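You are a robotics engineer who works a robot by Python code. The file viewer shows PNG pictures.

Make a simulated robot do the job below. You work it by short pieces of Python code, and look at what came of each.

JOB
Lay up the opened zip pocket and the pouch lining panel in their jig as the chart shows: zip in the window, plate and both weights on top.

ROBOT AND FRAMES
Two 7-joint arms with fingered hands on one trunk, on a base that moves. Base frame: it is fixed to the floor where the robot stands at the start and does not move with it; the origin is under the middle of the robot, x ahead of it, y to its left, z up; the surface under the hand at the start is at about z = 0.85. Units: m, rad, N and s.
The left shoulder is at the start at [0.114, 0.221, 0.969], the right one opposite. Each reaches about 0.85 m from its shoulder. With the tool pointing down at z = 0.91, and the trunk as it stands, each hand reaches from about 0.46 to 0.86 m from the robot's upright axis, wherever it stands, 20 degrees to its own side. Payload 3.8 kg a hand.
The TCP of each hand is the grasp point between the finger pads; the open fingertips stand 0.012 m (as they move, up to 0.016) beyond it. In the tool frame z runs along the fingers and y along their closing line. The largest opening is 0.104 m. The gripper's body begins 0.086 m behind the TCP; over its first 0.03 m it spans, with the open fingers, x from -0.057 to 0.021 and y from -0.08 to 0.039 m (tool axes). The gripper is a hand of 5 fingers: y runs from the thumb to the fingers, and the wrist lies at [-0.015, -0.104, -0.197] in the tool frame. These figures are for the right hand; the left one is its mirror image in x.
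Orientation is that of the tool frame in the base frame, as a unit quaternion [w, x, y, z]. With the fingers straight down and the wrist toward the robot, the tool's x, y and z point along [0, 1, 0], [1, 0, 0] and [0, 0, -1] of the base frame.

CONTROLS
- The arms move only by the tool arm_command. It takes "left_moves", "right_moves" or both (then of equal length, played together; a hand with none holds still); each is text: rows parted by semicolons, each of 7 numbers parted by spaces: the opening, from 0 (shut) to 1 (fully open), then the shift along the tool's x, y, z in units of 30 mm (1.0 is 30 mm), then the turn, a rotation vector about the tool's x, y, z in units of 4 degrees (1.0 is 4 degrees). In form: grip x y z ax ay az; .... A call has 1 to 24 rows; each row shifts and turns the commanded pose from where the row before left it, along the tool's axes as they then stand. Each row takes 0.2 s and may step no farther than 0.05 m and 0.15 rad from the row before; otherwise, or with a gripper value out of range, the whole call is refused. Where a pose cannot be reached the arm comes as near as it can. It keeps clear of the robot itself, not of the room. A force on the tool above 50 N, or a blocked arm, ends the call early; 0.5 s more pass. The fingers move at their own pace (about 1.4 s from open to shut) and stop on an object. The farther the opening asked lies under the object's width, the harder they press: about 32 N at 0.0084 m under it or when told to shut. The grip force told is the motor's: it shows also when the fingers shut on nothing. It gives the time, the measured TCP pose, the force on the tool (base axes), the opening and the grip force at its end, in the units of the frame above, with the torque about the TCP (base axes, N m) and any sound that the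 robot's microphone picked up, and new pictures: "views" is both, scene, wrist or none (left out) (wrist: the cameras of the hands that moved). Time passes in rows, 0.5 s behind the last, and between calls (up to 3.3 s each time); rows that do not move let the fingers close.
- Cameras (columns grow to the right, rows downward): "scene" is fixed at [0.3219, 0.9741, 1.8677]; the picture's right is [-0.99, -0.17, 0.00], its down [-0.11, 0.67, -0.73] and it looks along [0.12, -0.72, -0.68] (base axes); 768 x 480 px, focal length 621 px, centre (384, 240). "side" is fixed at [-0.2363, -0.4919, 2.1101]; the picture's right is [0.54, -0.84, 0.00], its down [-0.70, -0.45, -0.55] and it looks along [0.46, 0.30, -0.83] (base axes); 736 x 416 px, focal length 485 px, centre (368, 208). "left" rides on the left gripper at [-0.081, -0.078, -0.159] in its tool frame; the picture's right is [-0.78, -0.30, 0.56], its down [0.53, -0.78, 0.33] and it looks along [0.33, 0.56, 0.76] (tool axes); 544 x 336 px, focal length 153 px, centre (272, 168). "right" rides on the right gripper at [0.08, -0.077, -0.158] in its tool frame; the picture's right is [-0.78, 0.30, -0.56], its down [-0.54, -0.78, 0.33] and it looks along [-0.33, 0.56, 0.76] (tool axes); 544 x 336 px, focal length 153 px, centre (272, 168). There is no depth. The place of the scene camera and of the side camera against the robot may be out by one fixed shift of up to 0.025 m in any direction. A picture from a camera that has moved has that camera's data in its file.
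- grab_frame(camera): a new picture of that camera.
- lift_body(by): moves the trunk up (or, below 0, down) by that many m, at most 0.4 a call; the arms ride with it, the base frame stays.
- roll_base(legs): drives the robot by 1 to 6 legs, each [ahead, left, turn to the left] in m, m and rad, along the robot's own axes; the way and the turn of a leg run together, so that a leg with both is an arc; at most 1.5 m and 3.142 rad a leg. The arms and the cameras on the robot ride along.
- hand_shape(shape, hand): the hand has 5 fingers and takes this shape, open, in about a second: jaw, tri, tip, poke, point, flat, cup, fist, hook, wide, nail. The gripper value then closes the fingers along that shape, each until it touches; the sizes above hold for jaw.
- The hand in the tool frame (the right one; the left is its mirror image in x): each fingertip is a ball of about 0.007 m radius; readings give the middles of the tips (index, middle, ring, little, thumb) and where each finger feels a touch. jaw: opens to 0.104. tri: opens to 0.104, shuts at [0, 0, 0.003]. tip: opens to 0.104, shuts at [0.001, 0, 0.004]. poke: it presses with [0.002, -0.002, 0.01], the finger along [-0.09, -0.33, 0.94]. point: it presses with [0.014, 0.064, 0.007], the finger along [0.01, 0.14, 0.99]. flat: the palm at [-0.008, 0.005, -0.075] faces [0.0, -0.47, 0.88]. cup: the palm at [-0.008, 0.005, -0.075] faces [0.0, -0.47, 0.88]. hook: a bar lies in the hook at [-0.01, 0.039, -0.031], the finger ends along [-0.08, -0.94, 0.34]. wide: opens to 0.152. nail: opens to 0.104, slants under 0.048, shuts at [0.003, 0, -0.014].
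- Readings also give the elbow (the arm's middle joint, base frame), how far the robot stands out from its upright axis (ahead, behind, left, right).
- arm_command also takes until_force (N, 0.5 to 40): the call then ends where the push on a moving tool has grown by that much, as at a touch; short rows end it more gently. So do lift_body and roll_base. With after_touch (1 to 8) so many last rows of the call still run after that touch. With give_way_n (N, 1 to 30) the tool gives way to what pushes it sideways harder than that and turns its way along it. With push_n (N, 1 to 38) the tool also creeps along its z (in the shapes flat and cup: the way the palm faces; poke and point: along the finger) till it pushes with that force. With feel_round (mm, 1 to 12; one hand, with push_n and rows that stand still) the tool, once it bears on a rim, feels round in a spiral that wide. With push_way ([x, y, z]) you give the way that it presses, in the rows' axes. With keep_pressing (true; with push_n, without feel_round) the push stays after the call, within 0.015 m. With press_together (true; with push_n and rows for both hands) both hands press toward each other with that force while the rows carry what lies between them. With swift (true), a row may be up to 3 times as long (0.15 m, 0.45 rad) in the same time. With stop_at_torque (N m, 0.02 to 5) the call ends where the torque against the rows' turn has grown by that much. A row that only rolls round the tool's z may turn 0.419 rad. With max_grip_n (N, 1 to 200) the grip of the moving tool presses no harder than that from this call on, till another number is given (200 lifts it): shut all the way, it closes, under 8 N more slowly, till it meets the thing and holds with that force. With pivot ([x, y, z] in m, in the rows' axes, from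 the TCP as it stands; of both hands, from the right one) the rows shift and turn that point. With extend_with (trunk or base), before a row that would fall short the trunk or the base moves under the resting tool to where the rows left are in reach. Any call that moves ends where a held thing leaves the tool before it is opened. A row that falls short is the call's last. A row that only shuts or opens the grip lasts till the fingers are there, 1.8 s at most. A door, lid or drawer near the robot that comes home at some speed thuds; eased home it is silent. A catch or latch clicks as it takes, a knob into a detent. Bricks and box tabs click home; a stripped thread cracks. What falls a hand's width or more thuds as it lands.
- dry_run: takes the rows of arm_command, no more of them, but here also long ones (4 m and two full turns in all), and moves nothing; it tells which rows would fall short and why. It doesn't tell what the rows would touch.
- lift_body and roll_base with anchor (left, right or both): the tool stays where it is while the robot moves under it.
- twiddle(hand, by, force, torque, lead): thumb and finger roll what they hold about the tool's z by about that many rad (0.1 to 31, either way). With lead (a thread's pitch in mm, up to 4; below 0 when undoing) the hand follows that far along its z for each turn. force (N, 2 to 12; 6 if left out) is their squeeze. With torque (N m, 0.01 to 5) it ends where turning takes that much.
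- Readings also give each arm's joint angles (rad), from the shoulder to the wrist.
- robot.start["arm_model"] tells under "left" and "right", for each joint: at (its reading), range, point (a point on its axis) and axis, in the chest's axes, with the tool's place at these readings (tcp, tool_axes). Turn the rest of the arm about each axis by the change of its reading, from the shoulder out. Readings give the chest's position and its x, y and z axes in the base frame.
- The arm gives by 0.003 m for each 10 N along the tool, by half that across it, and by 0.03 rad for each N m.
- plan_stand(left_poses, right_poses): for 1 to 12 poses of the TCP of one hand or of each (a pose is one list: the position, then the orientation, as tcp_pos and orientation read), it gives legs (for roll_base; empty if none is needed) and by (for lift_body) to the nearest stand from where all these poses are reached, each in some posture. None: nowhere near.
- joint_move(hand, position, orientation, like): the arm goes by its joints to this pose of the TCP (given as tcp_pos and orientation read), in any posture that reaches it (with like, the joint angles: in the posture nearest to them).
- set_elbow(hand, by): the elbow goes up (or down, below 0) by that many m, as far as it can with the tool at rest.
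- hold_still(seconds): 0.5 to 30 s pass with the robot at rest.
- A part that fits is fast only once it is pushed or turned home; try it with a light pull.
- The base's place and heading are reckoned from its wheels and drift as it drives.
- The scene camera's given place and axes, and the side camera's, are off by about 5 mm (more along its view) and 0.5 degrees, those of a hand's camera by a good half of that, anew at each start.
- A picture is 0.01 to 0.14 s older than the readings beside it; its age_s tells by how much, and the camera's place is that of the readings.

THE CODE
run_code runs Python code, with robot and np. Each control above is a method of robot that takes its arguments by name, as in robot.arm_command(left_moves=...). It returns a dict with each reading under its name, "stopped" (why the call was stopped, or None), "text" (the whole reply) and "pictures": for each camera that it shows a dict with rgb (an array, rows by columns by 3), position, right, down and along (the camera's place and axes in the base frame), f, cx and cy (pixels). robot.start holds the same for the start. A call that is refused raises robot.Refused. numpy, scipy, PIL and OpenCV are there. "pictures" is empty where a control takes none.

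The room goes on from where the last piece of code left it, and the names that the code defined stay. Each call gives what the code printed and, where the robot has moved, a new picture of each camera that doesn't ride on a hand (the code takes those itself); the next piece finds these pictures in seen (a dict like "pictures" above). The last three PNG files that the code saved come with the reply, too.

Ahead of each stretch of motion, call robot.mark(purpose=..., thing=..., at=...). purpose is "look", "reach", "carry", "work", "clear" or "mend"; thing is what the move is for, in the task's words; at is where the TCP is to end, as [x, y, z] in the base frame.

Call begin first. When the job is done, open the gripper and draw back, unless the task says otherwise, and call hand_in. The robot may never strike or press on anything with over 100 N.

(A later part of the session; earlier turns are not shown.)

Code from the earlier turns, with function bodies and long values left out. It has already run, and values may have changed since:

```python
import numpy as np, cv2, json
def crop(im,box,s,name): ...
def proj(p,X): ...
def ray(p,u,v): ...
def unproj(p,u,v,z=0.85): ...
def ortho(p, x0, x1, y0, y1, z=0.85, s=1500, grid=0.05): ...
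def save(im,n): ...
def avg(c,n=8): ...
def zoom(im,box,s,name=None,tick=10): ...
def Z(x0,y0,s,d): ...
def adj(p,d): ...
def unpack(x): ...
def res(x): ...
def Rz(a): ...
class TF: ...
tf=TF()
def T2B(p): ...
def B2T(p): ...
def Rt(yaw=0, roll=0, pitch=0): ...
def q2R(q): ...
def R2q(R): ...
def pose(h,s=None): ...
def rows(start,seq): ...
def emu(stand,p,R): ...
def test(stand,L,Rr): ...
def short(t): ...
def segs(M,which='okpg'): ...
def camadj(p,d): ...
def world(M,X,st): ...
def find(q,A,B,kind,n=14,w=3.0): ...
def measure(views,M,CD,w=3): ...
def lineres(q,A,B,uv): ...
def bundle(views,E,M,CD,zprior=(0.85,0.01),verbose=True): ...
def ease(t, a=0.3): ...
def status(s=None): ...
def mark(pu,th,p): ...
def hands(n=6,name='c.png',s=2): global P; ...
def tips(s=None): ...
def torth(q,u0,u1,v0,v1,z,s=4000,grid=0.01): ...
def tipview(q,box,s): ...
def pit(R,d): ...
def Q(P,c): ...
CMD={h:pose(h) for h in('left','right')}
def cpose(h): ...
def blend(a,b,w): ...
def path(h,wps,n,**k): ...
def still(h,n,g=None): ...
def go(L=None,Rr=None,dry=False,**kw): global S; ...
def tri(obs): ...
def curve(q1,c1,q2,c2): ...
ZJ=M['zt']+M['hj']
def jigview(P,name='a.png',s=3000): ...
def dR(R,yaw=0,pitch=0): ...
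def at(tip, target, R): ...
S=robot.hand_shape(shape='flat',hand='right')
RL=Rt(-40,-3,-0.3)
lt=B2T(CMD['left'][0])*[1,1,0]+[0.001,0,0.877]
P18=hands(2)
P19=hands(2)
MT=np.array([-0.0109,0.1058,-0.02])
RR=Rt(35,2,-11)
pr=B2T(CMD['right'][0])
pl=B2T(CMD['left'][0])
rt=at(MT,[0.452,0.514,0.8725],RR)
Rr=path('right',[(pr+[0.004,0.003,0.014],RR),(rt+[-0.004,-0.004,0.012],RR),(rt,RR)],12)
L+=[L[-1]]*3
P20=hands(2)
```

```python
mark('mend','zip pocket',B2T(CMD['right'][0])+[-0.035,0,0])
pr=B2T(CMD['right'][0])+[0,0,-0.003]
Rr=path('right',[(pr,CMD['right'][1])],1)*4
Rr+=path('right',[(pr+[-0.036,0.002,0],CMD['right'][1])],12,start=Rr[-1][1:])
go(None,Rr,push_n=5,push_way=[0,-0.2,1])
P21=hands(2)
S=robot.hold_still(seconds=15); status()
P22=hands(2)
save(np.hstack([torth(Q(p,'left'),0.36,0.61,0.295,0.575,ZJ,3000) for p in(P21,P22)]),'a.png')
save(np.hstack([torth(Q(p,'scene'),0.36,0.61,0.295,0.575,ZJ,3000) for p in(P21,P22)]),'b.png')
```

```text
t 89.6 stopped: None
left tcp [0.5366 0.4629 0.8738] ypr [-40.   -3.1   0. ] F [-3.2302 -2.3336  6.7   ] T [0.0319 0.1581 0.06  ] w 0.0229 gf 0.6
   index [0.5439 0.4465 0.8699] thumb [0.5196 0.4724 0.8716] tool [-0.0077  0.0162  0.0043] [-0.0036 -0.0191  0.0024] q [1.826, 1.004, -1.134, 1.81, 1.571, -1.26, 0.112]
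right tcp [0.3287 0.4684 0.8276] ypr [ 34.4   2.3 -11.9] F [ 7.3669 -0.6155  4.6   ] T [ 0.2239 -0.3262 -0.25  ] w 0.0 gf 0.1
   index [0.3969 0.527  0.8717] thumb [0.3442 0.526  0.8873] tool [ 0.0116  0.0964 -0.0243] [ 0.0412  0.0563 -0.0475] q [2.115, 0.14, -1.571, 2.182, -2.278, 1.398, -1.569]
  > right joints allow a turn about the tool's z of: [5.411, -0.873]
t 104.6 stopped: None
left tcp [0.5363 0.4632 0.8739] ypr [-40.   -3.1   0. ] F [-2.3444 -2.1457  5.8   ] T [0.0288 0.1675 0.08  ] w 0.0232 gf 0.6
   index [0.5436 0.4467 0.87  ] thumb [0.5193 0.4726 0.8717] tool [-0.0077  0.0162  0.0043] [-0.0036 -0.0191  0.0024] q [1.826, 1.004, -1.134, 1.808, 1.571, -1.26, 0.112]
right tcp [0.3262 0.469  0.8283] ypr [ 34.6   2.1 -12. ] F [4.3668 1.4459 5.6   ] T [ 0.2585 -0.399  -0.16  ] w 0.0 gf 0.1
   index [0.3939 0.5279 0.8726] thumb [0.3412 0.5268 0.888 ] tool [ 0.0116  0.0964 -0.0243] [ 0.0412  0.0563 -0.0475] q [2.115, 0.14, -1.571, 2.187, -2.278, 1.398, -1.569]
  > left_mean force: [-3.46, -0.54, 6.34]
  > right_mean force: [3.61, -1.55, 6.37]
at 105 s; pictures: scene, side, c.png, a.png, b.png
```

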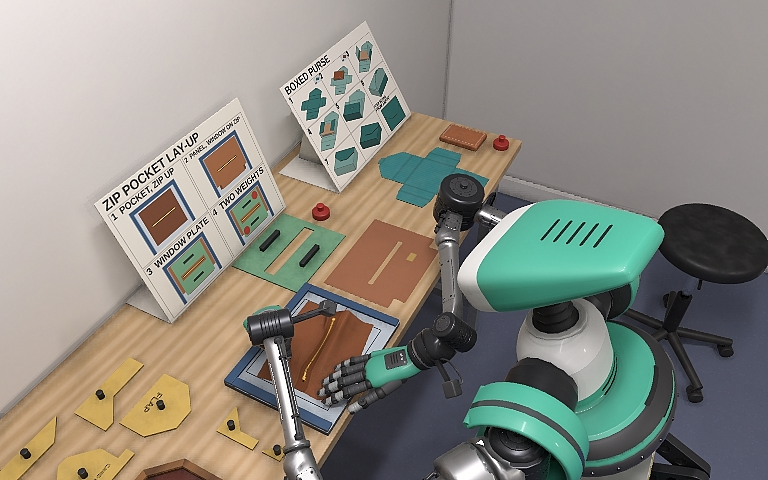

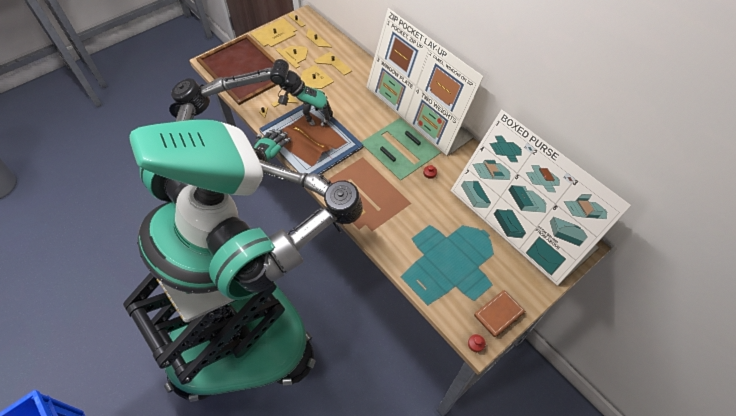

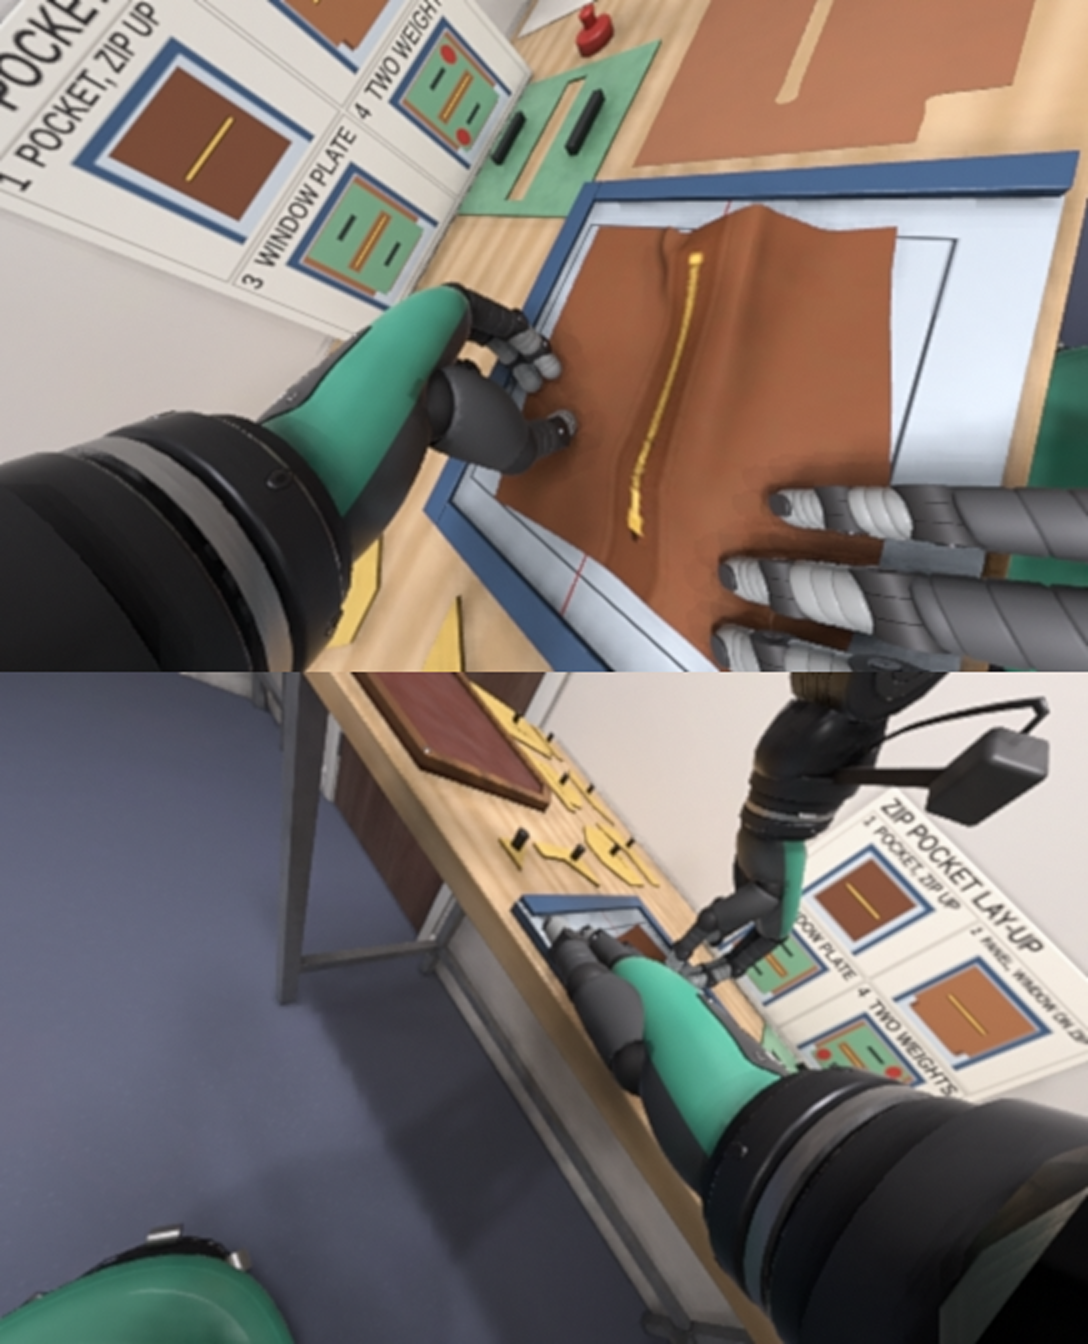

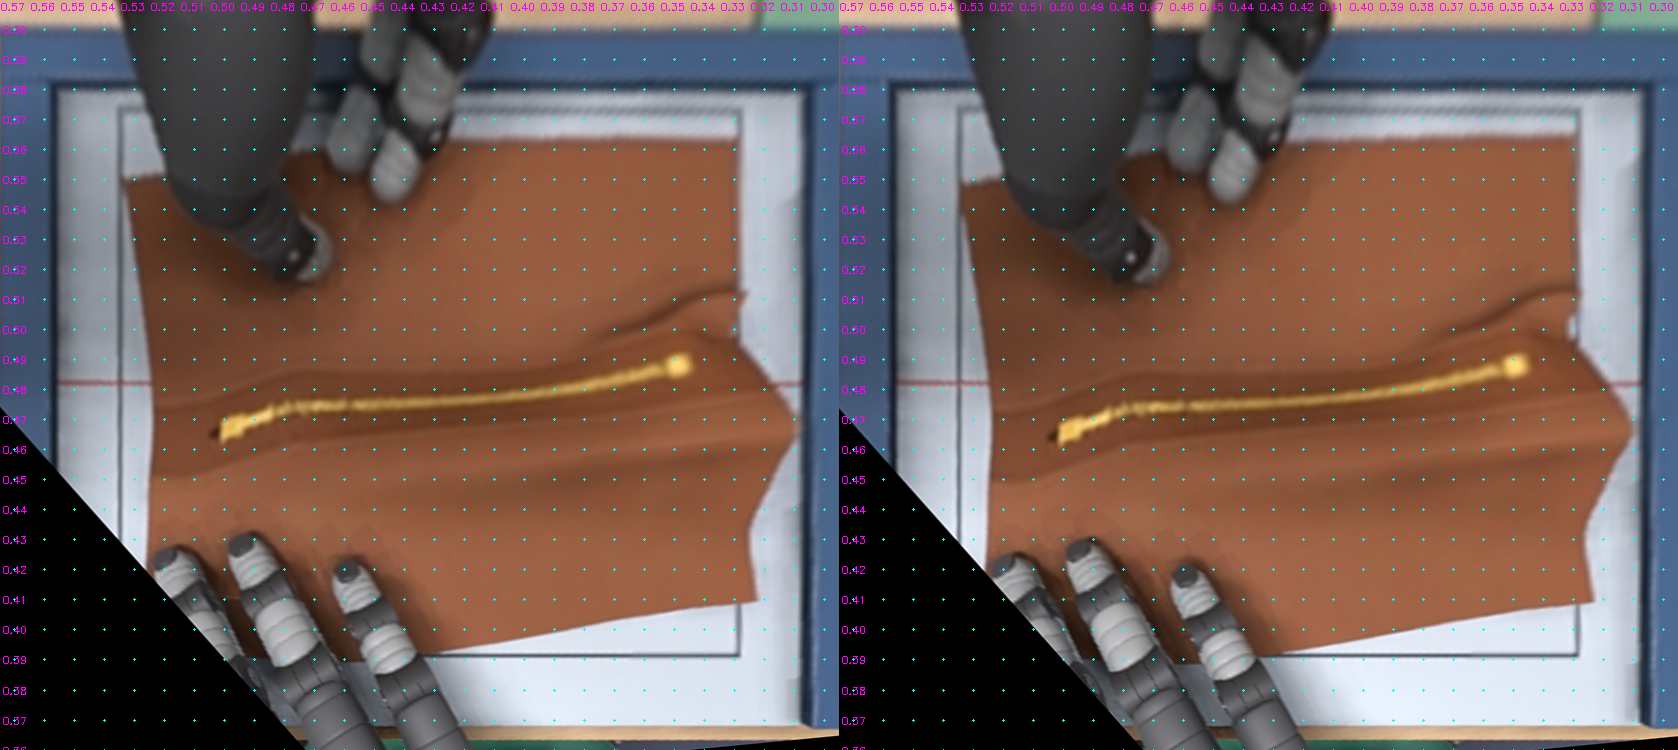

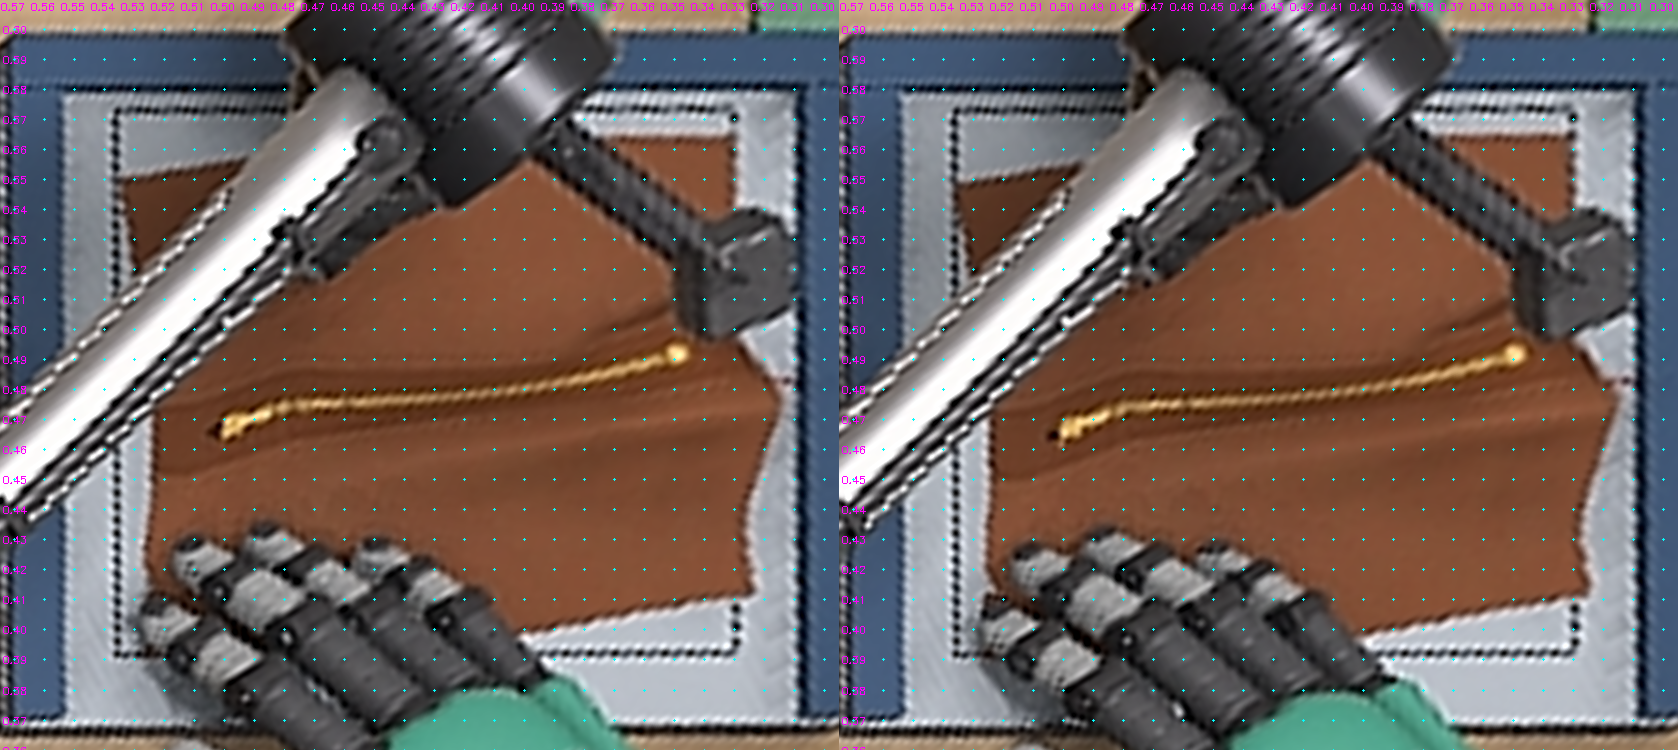

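```python
CMD['right']=(pose('right')[0]+[0,0,-0.001],CMD['right'][1])
pr=B2T(CMD['right'][0]); pl=B2T(CMD['left'][0])
mark('mend','zip pocket',at(MT,[0.43,0.37,0.895],RR))
Rr=path('right',[(pr+[0,0,0.014],RR),(at(MT,[0.415,0.46,0.897],RR),RR),(at(MT,[0.42,0.385,0.897],RR),RR)],12)
L=still('left',3)+path('left',[(pl+[0,0,0.012],CMD['left'][1]),(pl+[0.008,-0.03,0.024],Rt(-43,-3,1))],9)
go(L,Rr)
P23=hands(2)
save(np.hstack([torth(Q(P23,c),0.36,0.61,0.295,0.575,ZJ,3000) for c in('left','scene')]),'a.png')
```

```text
t 107.8 stopped: None
left tcp [0.5456 0.438  0.8941] ypr [-43.1  -2.8   0.7] F [-0.0302  0.7274  0.3   ] T [ 0.0032  0.0221 -0.01  ] w 0.0317 gf 0.1
   index [0.5559 0.4169 0.8902] thumb [0.5292 0.4535 0.8905] tool [-0.0082  0.022   0.004 ] [ 0.0003 -0.0225  0.0039] q [1.873, 0.887, -1.126, 1.724, 1.576, -1.326, 0.093]
right tcp [0.3308 0.3471 0.8534] ypr [ 35.    2.2 -10.8] F [-0.2232 -0.9166 -0.7   ] T [0.0095 0.0031 0.    ] w 0.0 gf 0.0
   index [0.3989 0.407  0.8958] thumb [0.3464 0.4056 0.9122] tool [ 0.0116  0.0964 -0.0243] [ 0.0412  0.0563 -0.0475] q [2.122, 0.623, -1.459, 2.512, -2.122, 1.346, -1.744]
  > right hand out of reach, approached as far as the arm can: row 11 (row 11: joint 4 at its end (1 is at the shoulder); short by 0.008 m and 0.0 rad)
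  > left joints allow a turn about the tool's z of: [1.571, -2.967]
  > right joints allow a turn about the tool's z of: [5.411, -0.873]
at 108 s; pictures: scene, side, c.png, a.png
```

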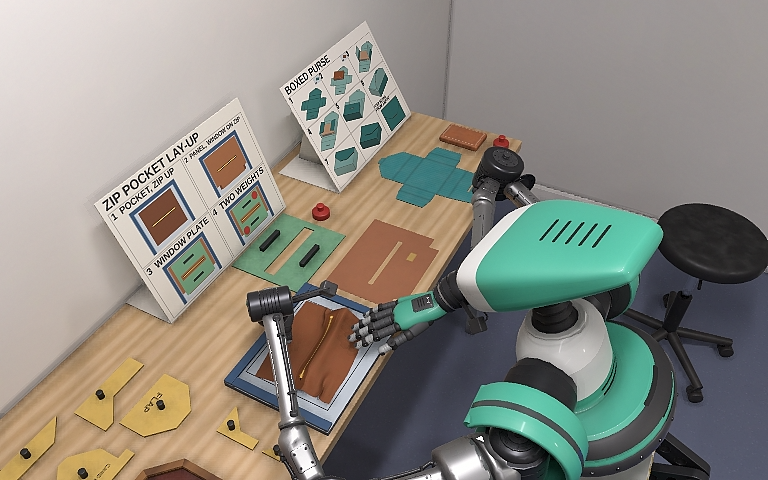

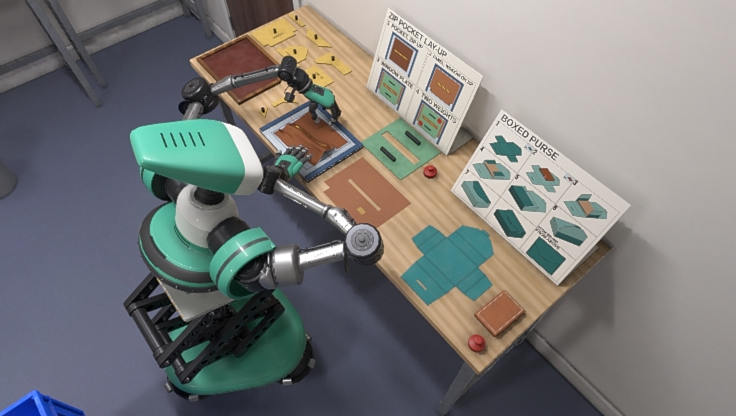

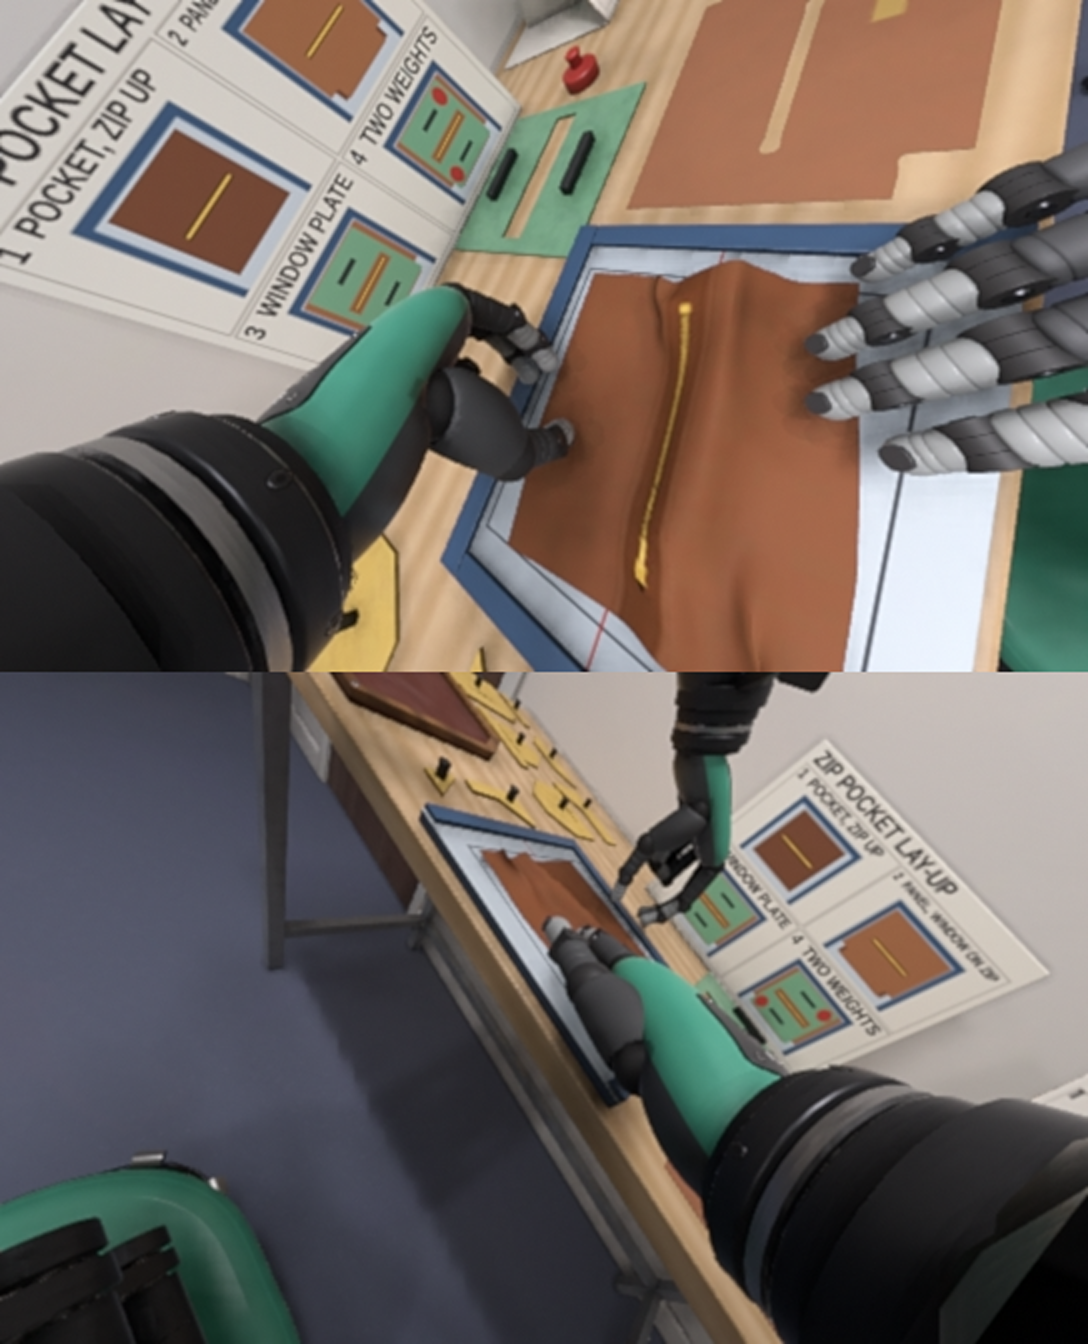

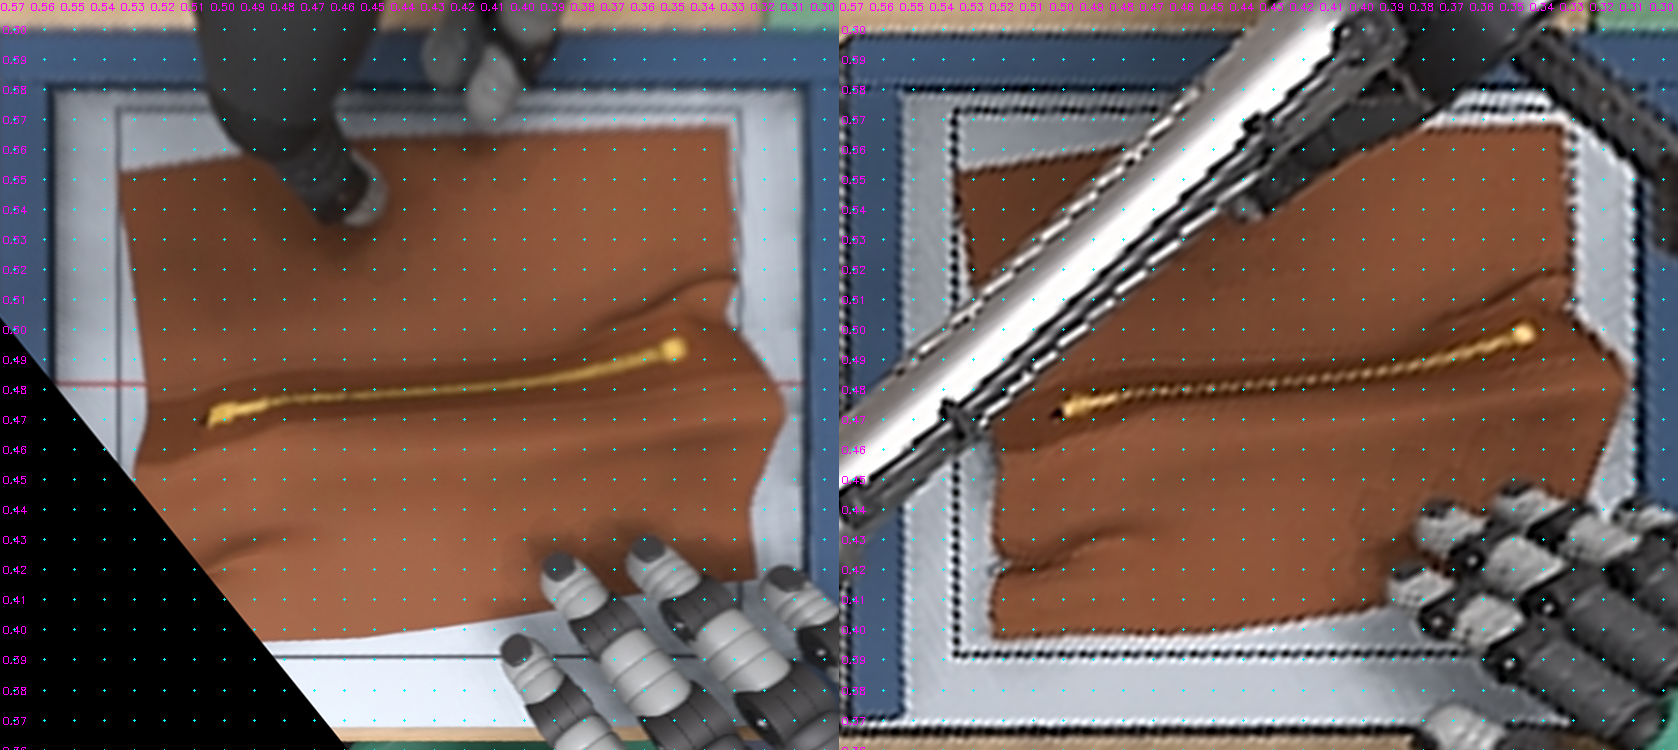

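```python
CMD['right']=pose('right')
def test2(stand,L,Rr):
    kw={}
    for h,W in(('left',L),('right',Rr)):
        if W: kw[h+'_moves']=rows(pose(h),[(0.5,*emu(stand,T2B(p),R)) for p,R in W])
    try: return short(robot.dry_run(**kw)['text'])
    except robot.Refused as e: return 'REF '+str(e)
print(B2T([*S['robot x, y, heading'][:2],0]),np.degrees(S['robot x, y, heading'][2]-tf.th))
FG=np.array([0,0.024,0.004])
for stand in [(-0.17,0.30,0),(-0.21,0.30,0),(-0.25,0.30,0)]:
    print(stand)
    R1=Rt(-45,-2,4); R2=Rt(25,2,-8)
    print(' tucks',test2(stand,[(at(FG,p,R1),R1) for p in([0.545,0.348,0.89],[0.545,0.348,0.87],[0.47,0.51,0.89],[0.47,0.51,0.87])],
        [(at(MT,p,R2),R2) for p in([0.47,0.36,0.87],[0.42,0.36,0.87],[0.41,0.51,0.87],[0.38,0.51,0.87])]))
    for pt in(-40,):
        Ra,Rb=Rt(-14,0,pt),Rt(14,0,pt)
        W=[(0.37,0,0.90),(0.365,0,0.822),(0.31,0,0.822),(0.346,0,0.856),(0.42,0,0.95),(0.50,0.0,1.05),(0.56,0.29,1.05),(0.50,0.29,0.97),(0.409,0.29,0.883),(0.36,0.29,0.885)]
        print(' panel',pt,test2(stand,[([u,0.214+v,z],Ra) for u,v,z in W],[([u,0.074+v,z],Rb) for u,v,z in W]))
```

```text
[-0.0573  0.2957  0.    ] 0.10057434971980034
(-0.17, 0.3, 0)
 tucks every row is in reach
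 panel -40 left hand would fall short: row 1, 2, 4, 5, 6, 10 (row 1: the arm would meet the other arm; short by 0.05 m and 0.192 rad; the last pose is in reach with the trunk moved by 0.05 m; with extend_with the robot looks for a place from which the rows are in reach)
(-0.21, 0.3, 0)
 tucks every row is in reach
 panel -40 left hand would fall short: row 1, 2, 4, 5, 6 (row 1: the arm would meet the other arm; short by 0.039 m and 0.14 rad; another posture of the arm reaches the last pose; with extend_with the robot looks for a place from which the rows are in reach)
(-0.25, 0.3, 0)
 tucks left hand would fall short: row 1, 2 (row 1: the arm is stretched; short by 0.014 m and 0.0 rad; another posture of the arm reaches the last pose; with extend_with the robot looks for a place from which the rows are in reach)
 panel -40 left hand would fall short: row 1, 2, 3, 4 (row 1: the arm would meet the other arm; short by 0.04 m and 0.157 rad; another posture of the arm reaches the last pose; with extend_with the robot looks for a place from which the rows are in reach)
at 108 s; pictures: scene, side
```

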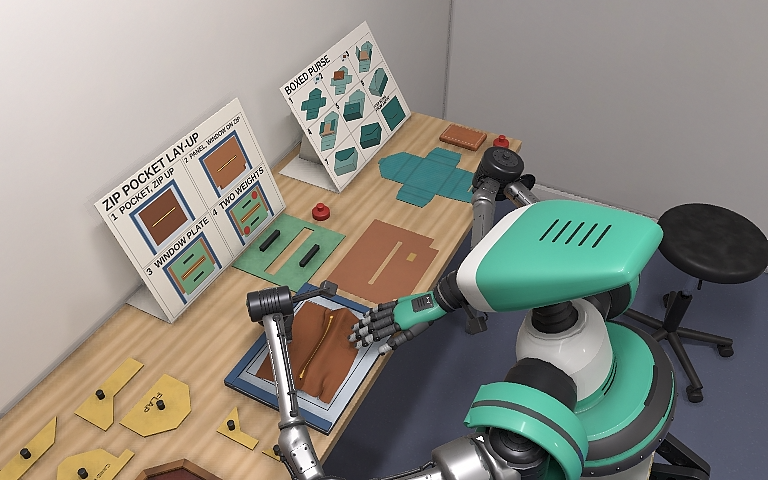

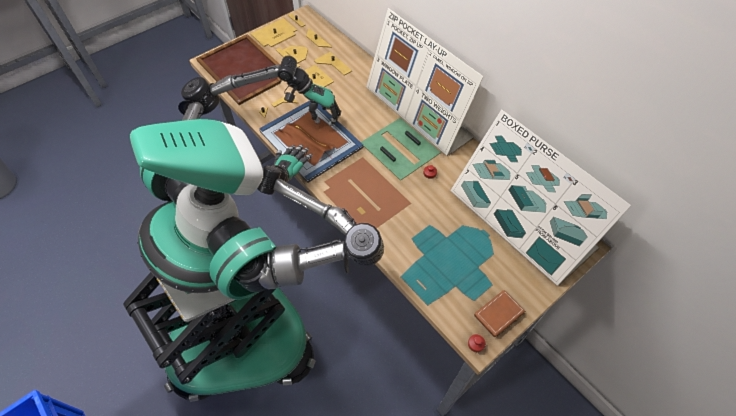

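```python
for stand in [(-0.18,0.29,0),(-0.21,0.29,0),(-0.25,0.29,0)]:
    for pt in(-40,-45):
        Rb=Rt(14,0,pt)
        W=[(0.37,0,0.90),(0.365,0,0.822),(0.31,0,0.822),(0.346,0,0.856),(0.42,0,0.95),(0.50,0.0,1.05),(0.56,0.29,1.05),(0.50,0.29,0.97),(0.409,0.29,0.883),(0.36,0.29,0.885)]
        print(stand,pt,'R',test2(stand,None,[([u,0.074+v,z],Rb) for u,v,z in W]))
        print(stand,pt,'mirrorL',test2(stand,None,[([u,2*stand[1]-(0.214+v),z],Rb) for u,v,z in W]))
```

```text
(-0.18, 0.29, 0) -40 R right hand would fall short: row 1, 2, 3, 4, 5 (row 1: joint 4 at its end (1 is at the shoulder); short by 0.313 m and 0.628 rad; another posture of the arm reaches the last pose; with extend_with the robot looks for a place from which the rows are in reach)
(-0.18, 0.29, 0) -40 mirrorL right hand would fall short: row 10 (row 10: joint 4 at its end (1 is at the shoulder); short by 0.017 m and 0.0 rad; the last pose is in reach with the trunk moved by 0.05 m; with extend_with the robot looks for a place from which the rows are in reach)
(-0.18, 0.29, 0) -45 R right hand would fall short: row 1, 2, 3, 4, 5, 6 (row 1: joint 4 at its end (1 is at the shoulder); short by 0.313 m and 0.716 rad; another posture of the arm reaches the last pose; with extend_with the robot looks for a place from which the rows are in reach
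(-0.18, 0.29, 0) -45 mirrorL right hand would fall short: row 9, 10 (row 9: joint 5 at its end (1 is at the shoulder); short by 0.029 m and 0.0 rad; the last pose is in reach with the trunk moved by 0.05 m; with extend_with the robot looks for a place from which the rows are in reach)
(-0.21, 0.29, 0) -40 R right hand would fall short: row 1, 2, 3, 4, 5 (row 1: joint 4 at its end (1 is at the shoulder); short by 0.329 m and 0.628 rad; another posture of the arm reaches the last pose; with extend_with the robot looks for a place from which the rows are in reach)
(-0.21, 0.29, 0) -40 mirrorL every row is in reach
(-0.21, 0.29, 0) -45 R right hand would fall short: row 1, 2, 3, 4, 5 (row 1: joint 4 at its end (1 is at the shoulder); short by 0.329 m and 0.716 rad; another posture of the arm reaches the last pose; with extend_with the robot looks for a place from which the rows are in reach)
(-0.21, 0.29, 0) -45 mirrorL every row is in reach
(-0.25, 0.29, 0) -40 R right hand would fall short: row 1 (row 1: joint 4 at its end (1 is at the shoulder); short by 0.352 m and 0.628 rad; another posture of the arm reaches the last pose; with extend_with the robot looks for a place from which the rows are in reach)
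(-0.25, 0.29, 0) -40 mirrorL every row is in reach
(-0.25, 0.29, 0) -45 R right hand would fall short: row 1, 2, 3, 4, 5 (row 1: joint 4 at its end (1 is at the shoulder); short by 0.352 m and 0.698 rad; another posture of the arm reaches the last pose; with extend_with the robot looks for a place from which the rows are in reach)
(-0.25, 0.29, 0) -45 mirrorL every row is in reach
at 108 s; pictures: scene, side
```

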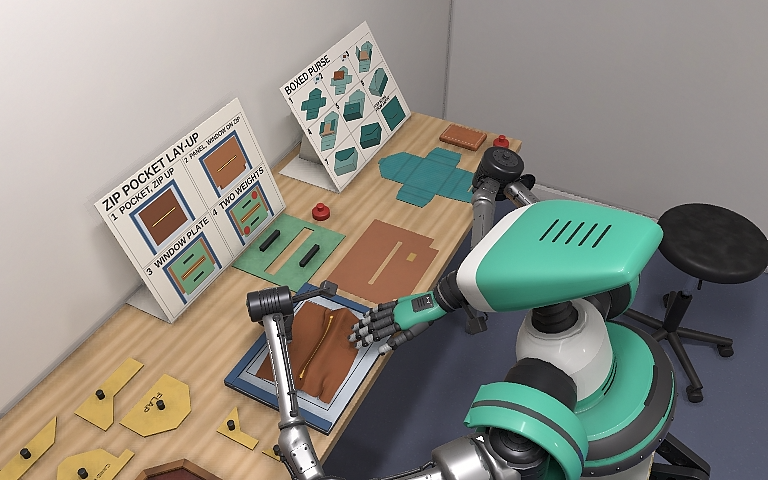

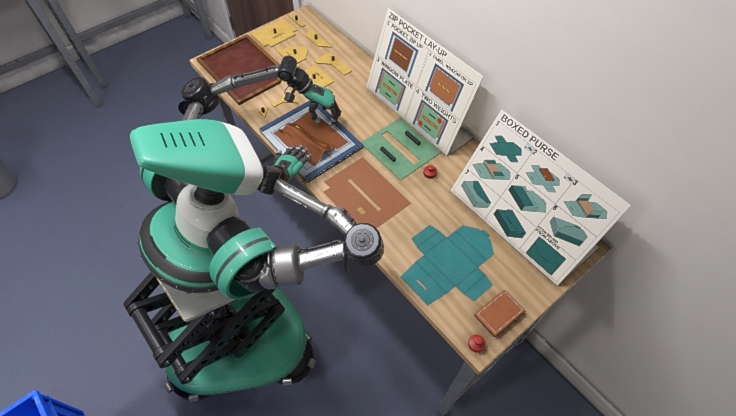

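```python
for stand in [(-0.19,0.29,0),(-0.22,0.29,0),(-0.25,0.29,0)]:
    for pt in(-40,):
        Rb=Rt(14,0,pt)
        W=[(0.37,0,0.90),(0.365,0,0.822),(0.31,0,0.822),(0.346,0,0.856),(0.42,0,0.95),(0.50,0.0,1.05),(0.56,0.29,1.05),(0.50,0.29,0.97),(0.409,0.29,0.883),(0.36,0.29,0.885)]
        print(stand,pt,'R',test2(stand,None,[([0.35,0.33,0.90],Rt(30,0,-15)),([0.45,0.2,0.92],Rt(20,0,-30))]+[([u,0.074+v,z],Rb) for u,v,z in W]))
    R1=Rt(-45,-2,4)
    print(' holder',test2(stand,[(at(FG,p,R1),R1) for p in([0.545,0.348,0.89],[0.545,0.348,0.87],[0.47,0.51,0.89],[0.47,0.51,0.87])],None))
```

```text
(-0.19, 0.29, 0) -40 R right hand would fall short: row 5, 6 (row 5: joint 4 at its end (1 is at the shoulder); short by 0.049 m and 0.0 rad; another posture of the arm reaches the last pose; with extend_with the robot looks for a place from which the rows are in reach)
 holder every row is in reach
(-0.22, 0.29, 0) -40 R right hand would fall short: row 5 (row 5: joint 4, 5 at its end (1 is at the shoulder); short by 0.02 m and 0.0 rad; another posture of the arm reaches the last pose; with extend_with the robot looks for a place from which the rows are in reach)
 holder every row is in reach
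(-0.25, 0.29, 0) -40 R every row is in reach
 holder left hand would fall short: row 1, 2 (row 1: the arm is stretched; short by 0.012 m and 0.0 rad; another posture of the arm reaches the last pose; with extend_with the robot looks for a place from which the rows are in reach)
at 108 s; pictures: scene, side
```

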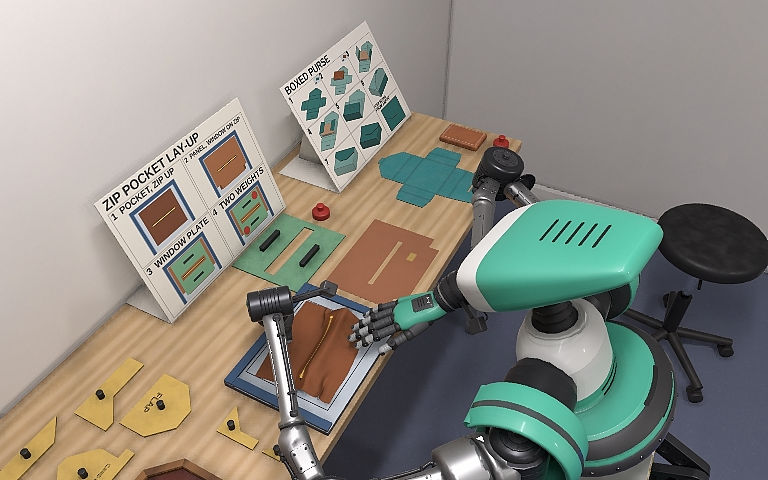

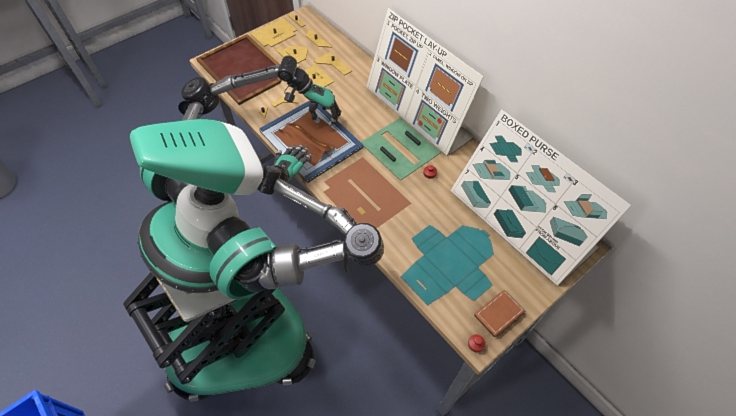

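```python
R1=Rt(-50,-1,5); R2=Rt(65,2,-6)
pl=B2T(CMD['left'][0]); pr=B2T(CMD['right'][0])
lt=at(FG,[0.545,0.352,0.8725],R1); rt=at(MT,[0.442,0.358,0.873],R2)
mark('mend','zip pocket',rt)
L=path('left',[(lt+[0,0.012,0.02],R1),(lt,R1)],10)
Rr=path('right',[(at(MT,[0.432,0.372,0.902],Rt(50,2,-9)),Rt(50,2,-9)),(at(MT,[0.44,0.359,0.895],R2),R2),(rt,R2)],10)
go(L,Rr+[(1,T2B(rt+[-0.035,0,-0.003]),R2)][:0],dry=True)
print(short(robot.dry_run(right_moves=rows(CMD['right'],Rr+[(1,T2B(rt+[-0.038,0,-0.004]),R2)]))['text']))
```

```text
left max step 0.0115
right max step 0.0183
every row is in reach
every row is in reach
at 108 s; pictures: scene, side
```

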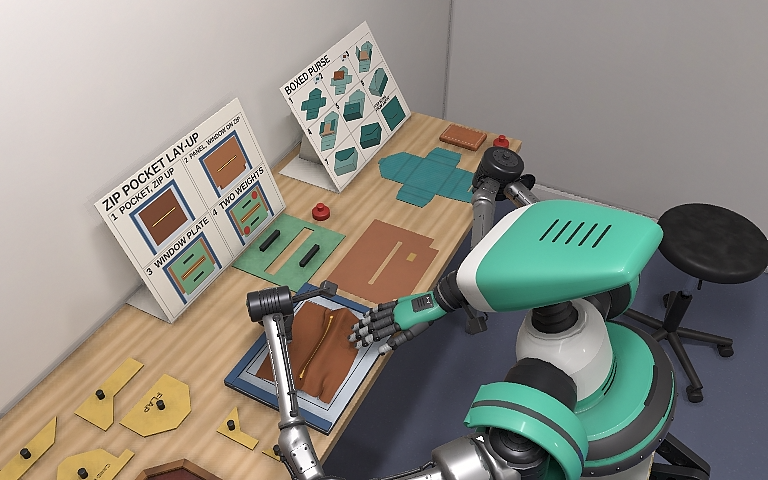

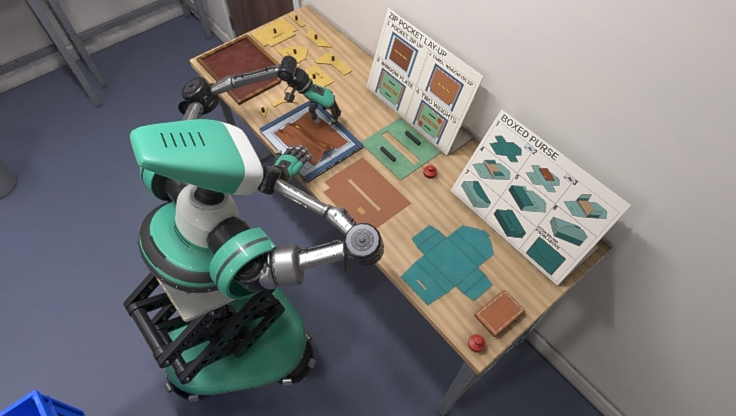

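```python
go(L,Rr)
CMD['right']=blend(CMD['right'],pose('right'),0.6)
print(B2T(pose('right')[0]+pose('right')[1]@MT))
go(still('left',6),still('right',6),push_n=6,push_way=[0,-0.03,1])
P24=hands(2)
def lsview(P,name='a.png'): save(np.hstack([torth(Q(P,c),0.36,0.61,0.295,0.575,ZJ,3000) for c in('left','scene')]),name)
lsview(P24)
```

```text
t 110.3 stopped: None
left tcp [0.5296 0.3718 0.8783] ypr [-50.   -1.2   4.7] F [-0.0943  0.2848  0.8   ] T [ 0.0221 -0.0032 -0.01  ] w 0.0317 gf 0.0
   index [0.5371 0.3499 0.8727] thumb [0.5152 0.3894 0.8762] tool [-0.0082  0.022   0.004 ] [ 0.0003 -0.0225  0.0039] q [1.894, 0.719, -1.183, 1.714, 1.539, -1.361, 0.115]
right tcp [0.3861 0.269  0.8449] ypr [64.8  2.  -5.9] F [ 0.6639 -0.0962  0.6   ] T [-0.0031  0.0095  0.01  ] w 0.0 gf 0.1
   index [0.4165 0.358  0.8793] thumb [0.3723 0.332  0.8993] tool [ 0.0116  0.0964 -0.0243] [ 0.0412  0.0563 -0.0475] q [1.96, 1.012, -1.384, 2.293, -1.538, 0.972, -2.937]
  > left joints allow a turn about the tool's z of: [1.571, -2.793]
  > right joints allow a turn about the tool's z of: [6.109, 0.0]
[0.4409 0.3573 0.8752]
t 112.0 stopped: None
left tcp [0.5294 0.3714 0.8755] ypr [-49.9  -1.1   4.5] F [ 2.7172 -1.2071  6.9   ] T [-0.1235 -0.1041  0.04  ] w 0.0306 gf 0.1
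   index [0.5359 0.3489 0.8696] thumb [0.5143 0.3905 0.8751] tool [-0.0094  0.0219  0.0044] [ 0.0008 -0.0242  0.0023] q [1.885, 0.724, -1.185, 1.719, 1.531, -1.354, 0.117]
right tcp [0.3872 0.2703 0.8356] ypr [64.8  1.8 -6.4] F [0.1276 0.569  4.2   ] T [ 0.3064 -0.1935 -0.06  ] w 0.0 gf 0.0
   index [0.4173 0.359  0.8709] thumb [0.373  0.3329 0.8904] tool [ 0.0116  0.0964 -0.0243] [ 0.0412  0.0563 -0.0475] q [1.937, 1.019, -1.396, 2.304, -1.573, 0.944, -2.934]
  > left_mean force: [1.2, -1.28, 5.0]
  > right_mean force: [-0.28, -0.65, 1.78]
  > left joints allow a turn about the tool's z of: [1.571, -2.793]
  > right joints allow a turn about the tool's z of: [6.109, 0.0]
at 112 s; pictures: scene, side, c.png, a.png
```

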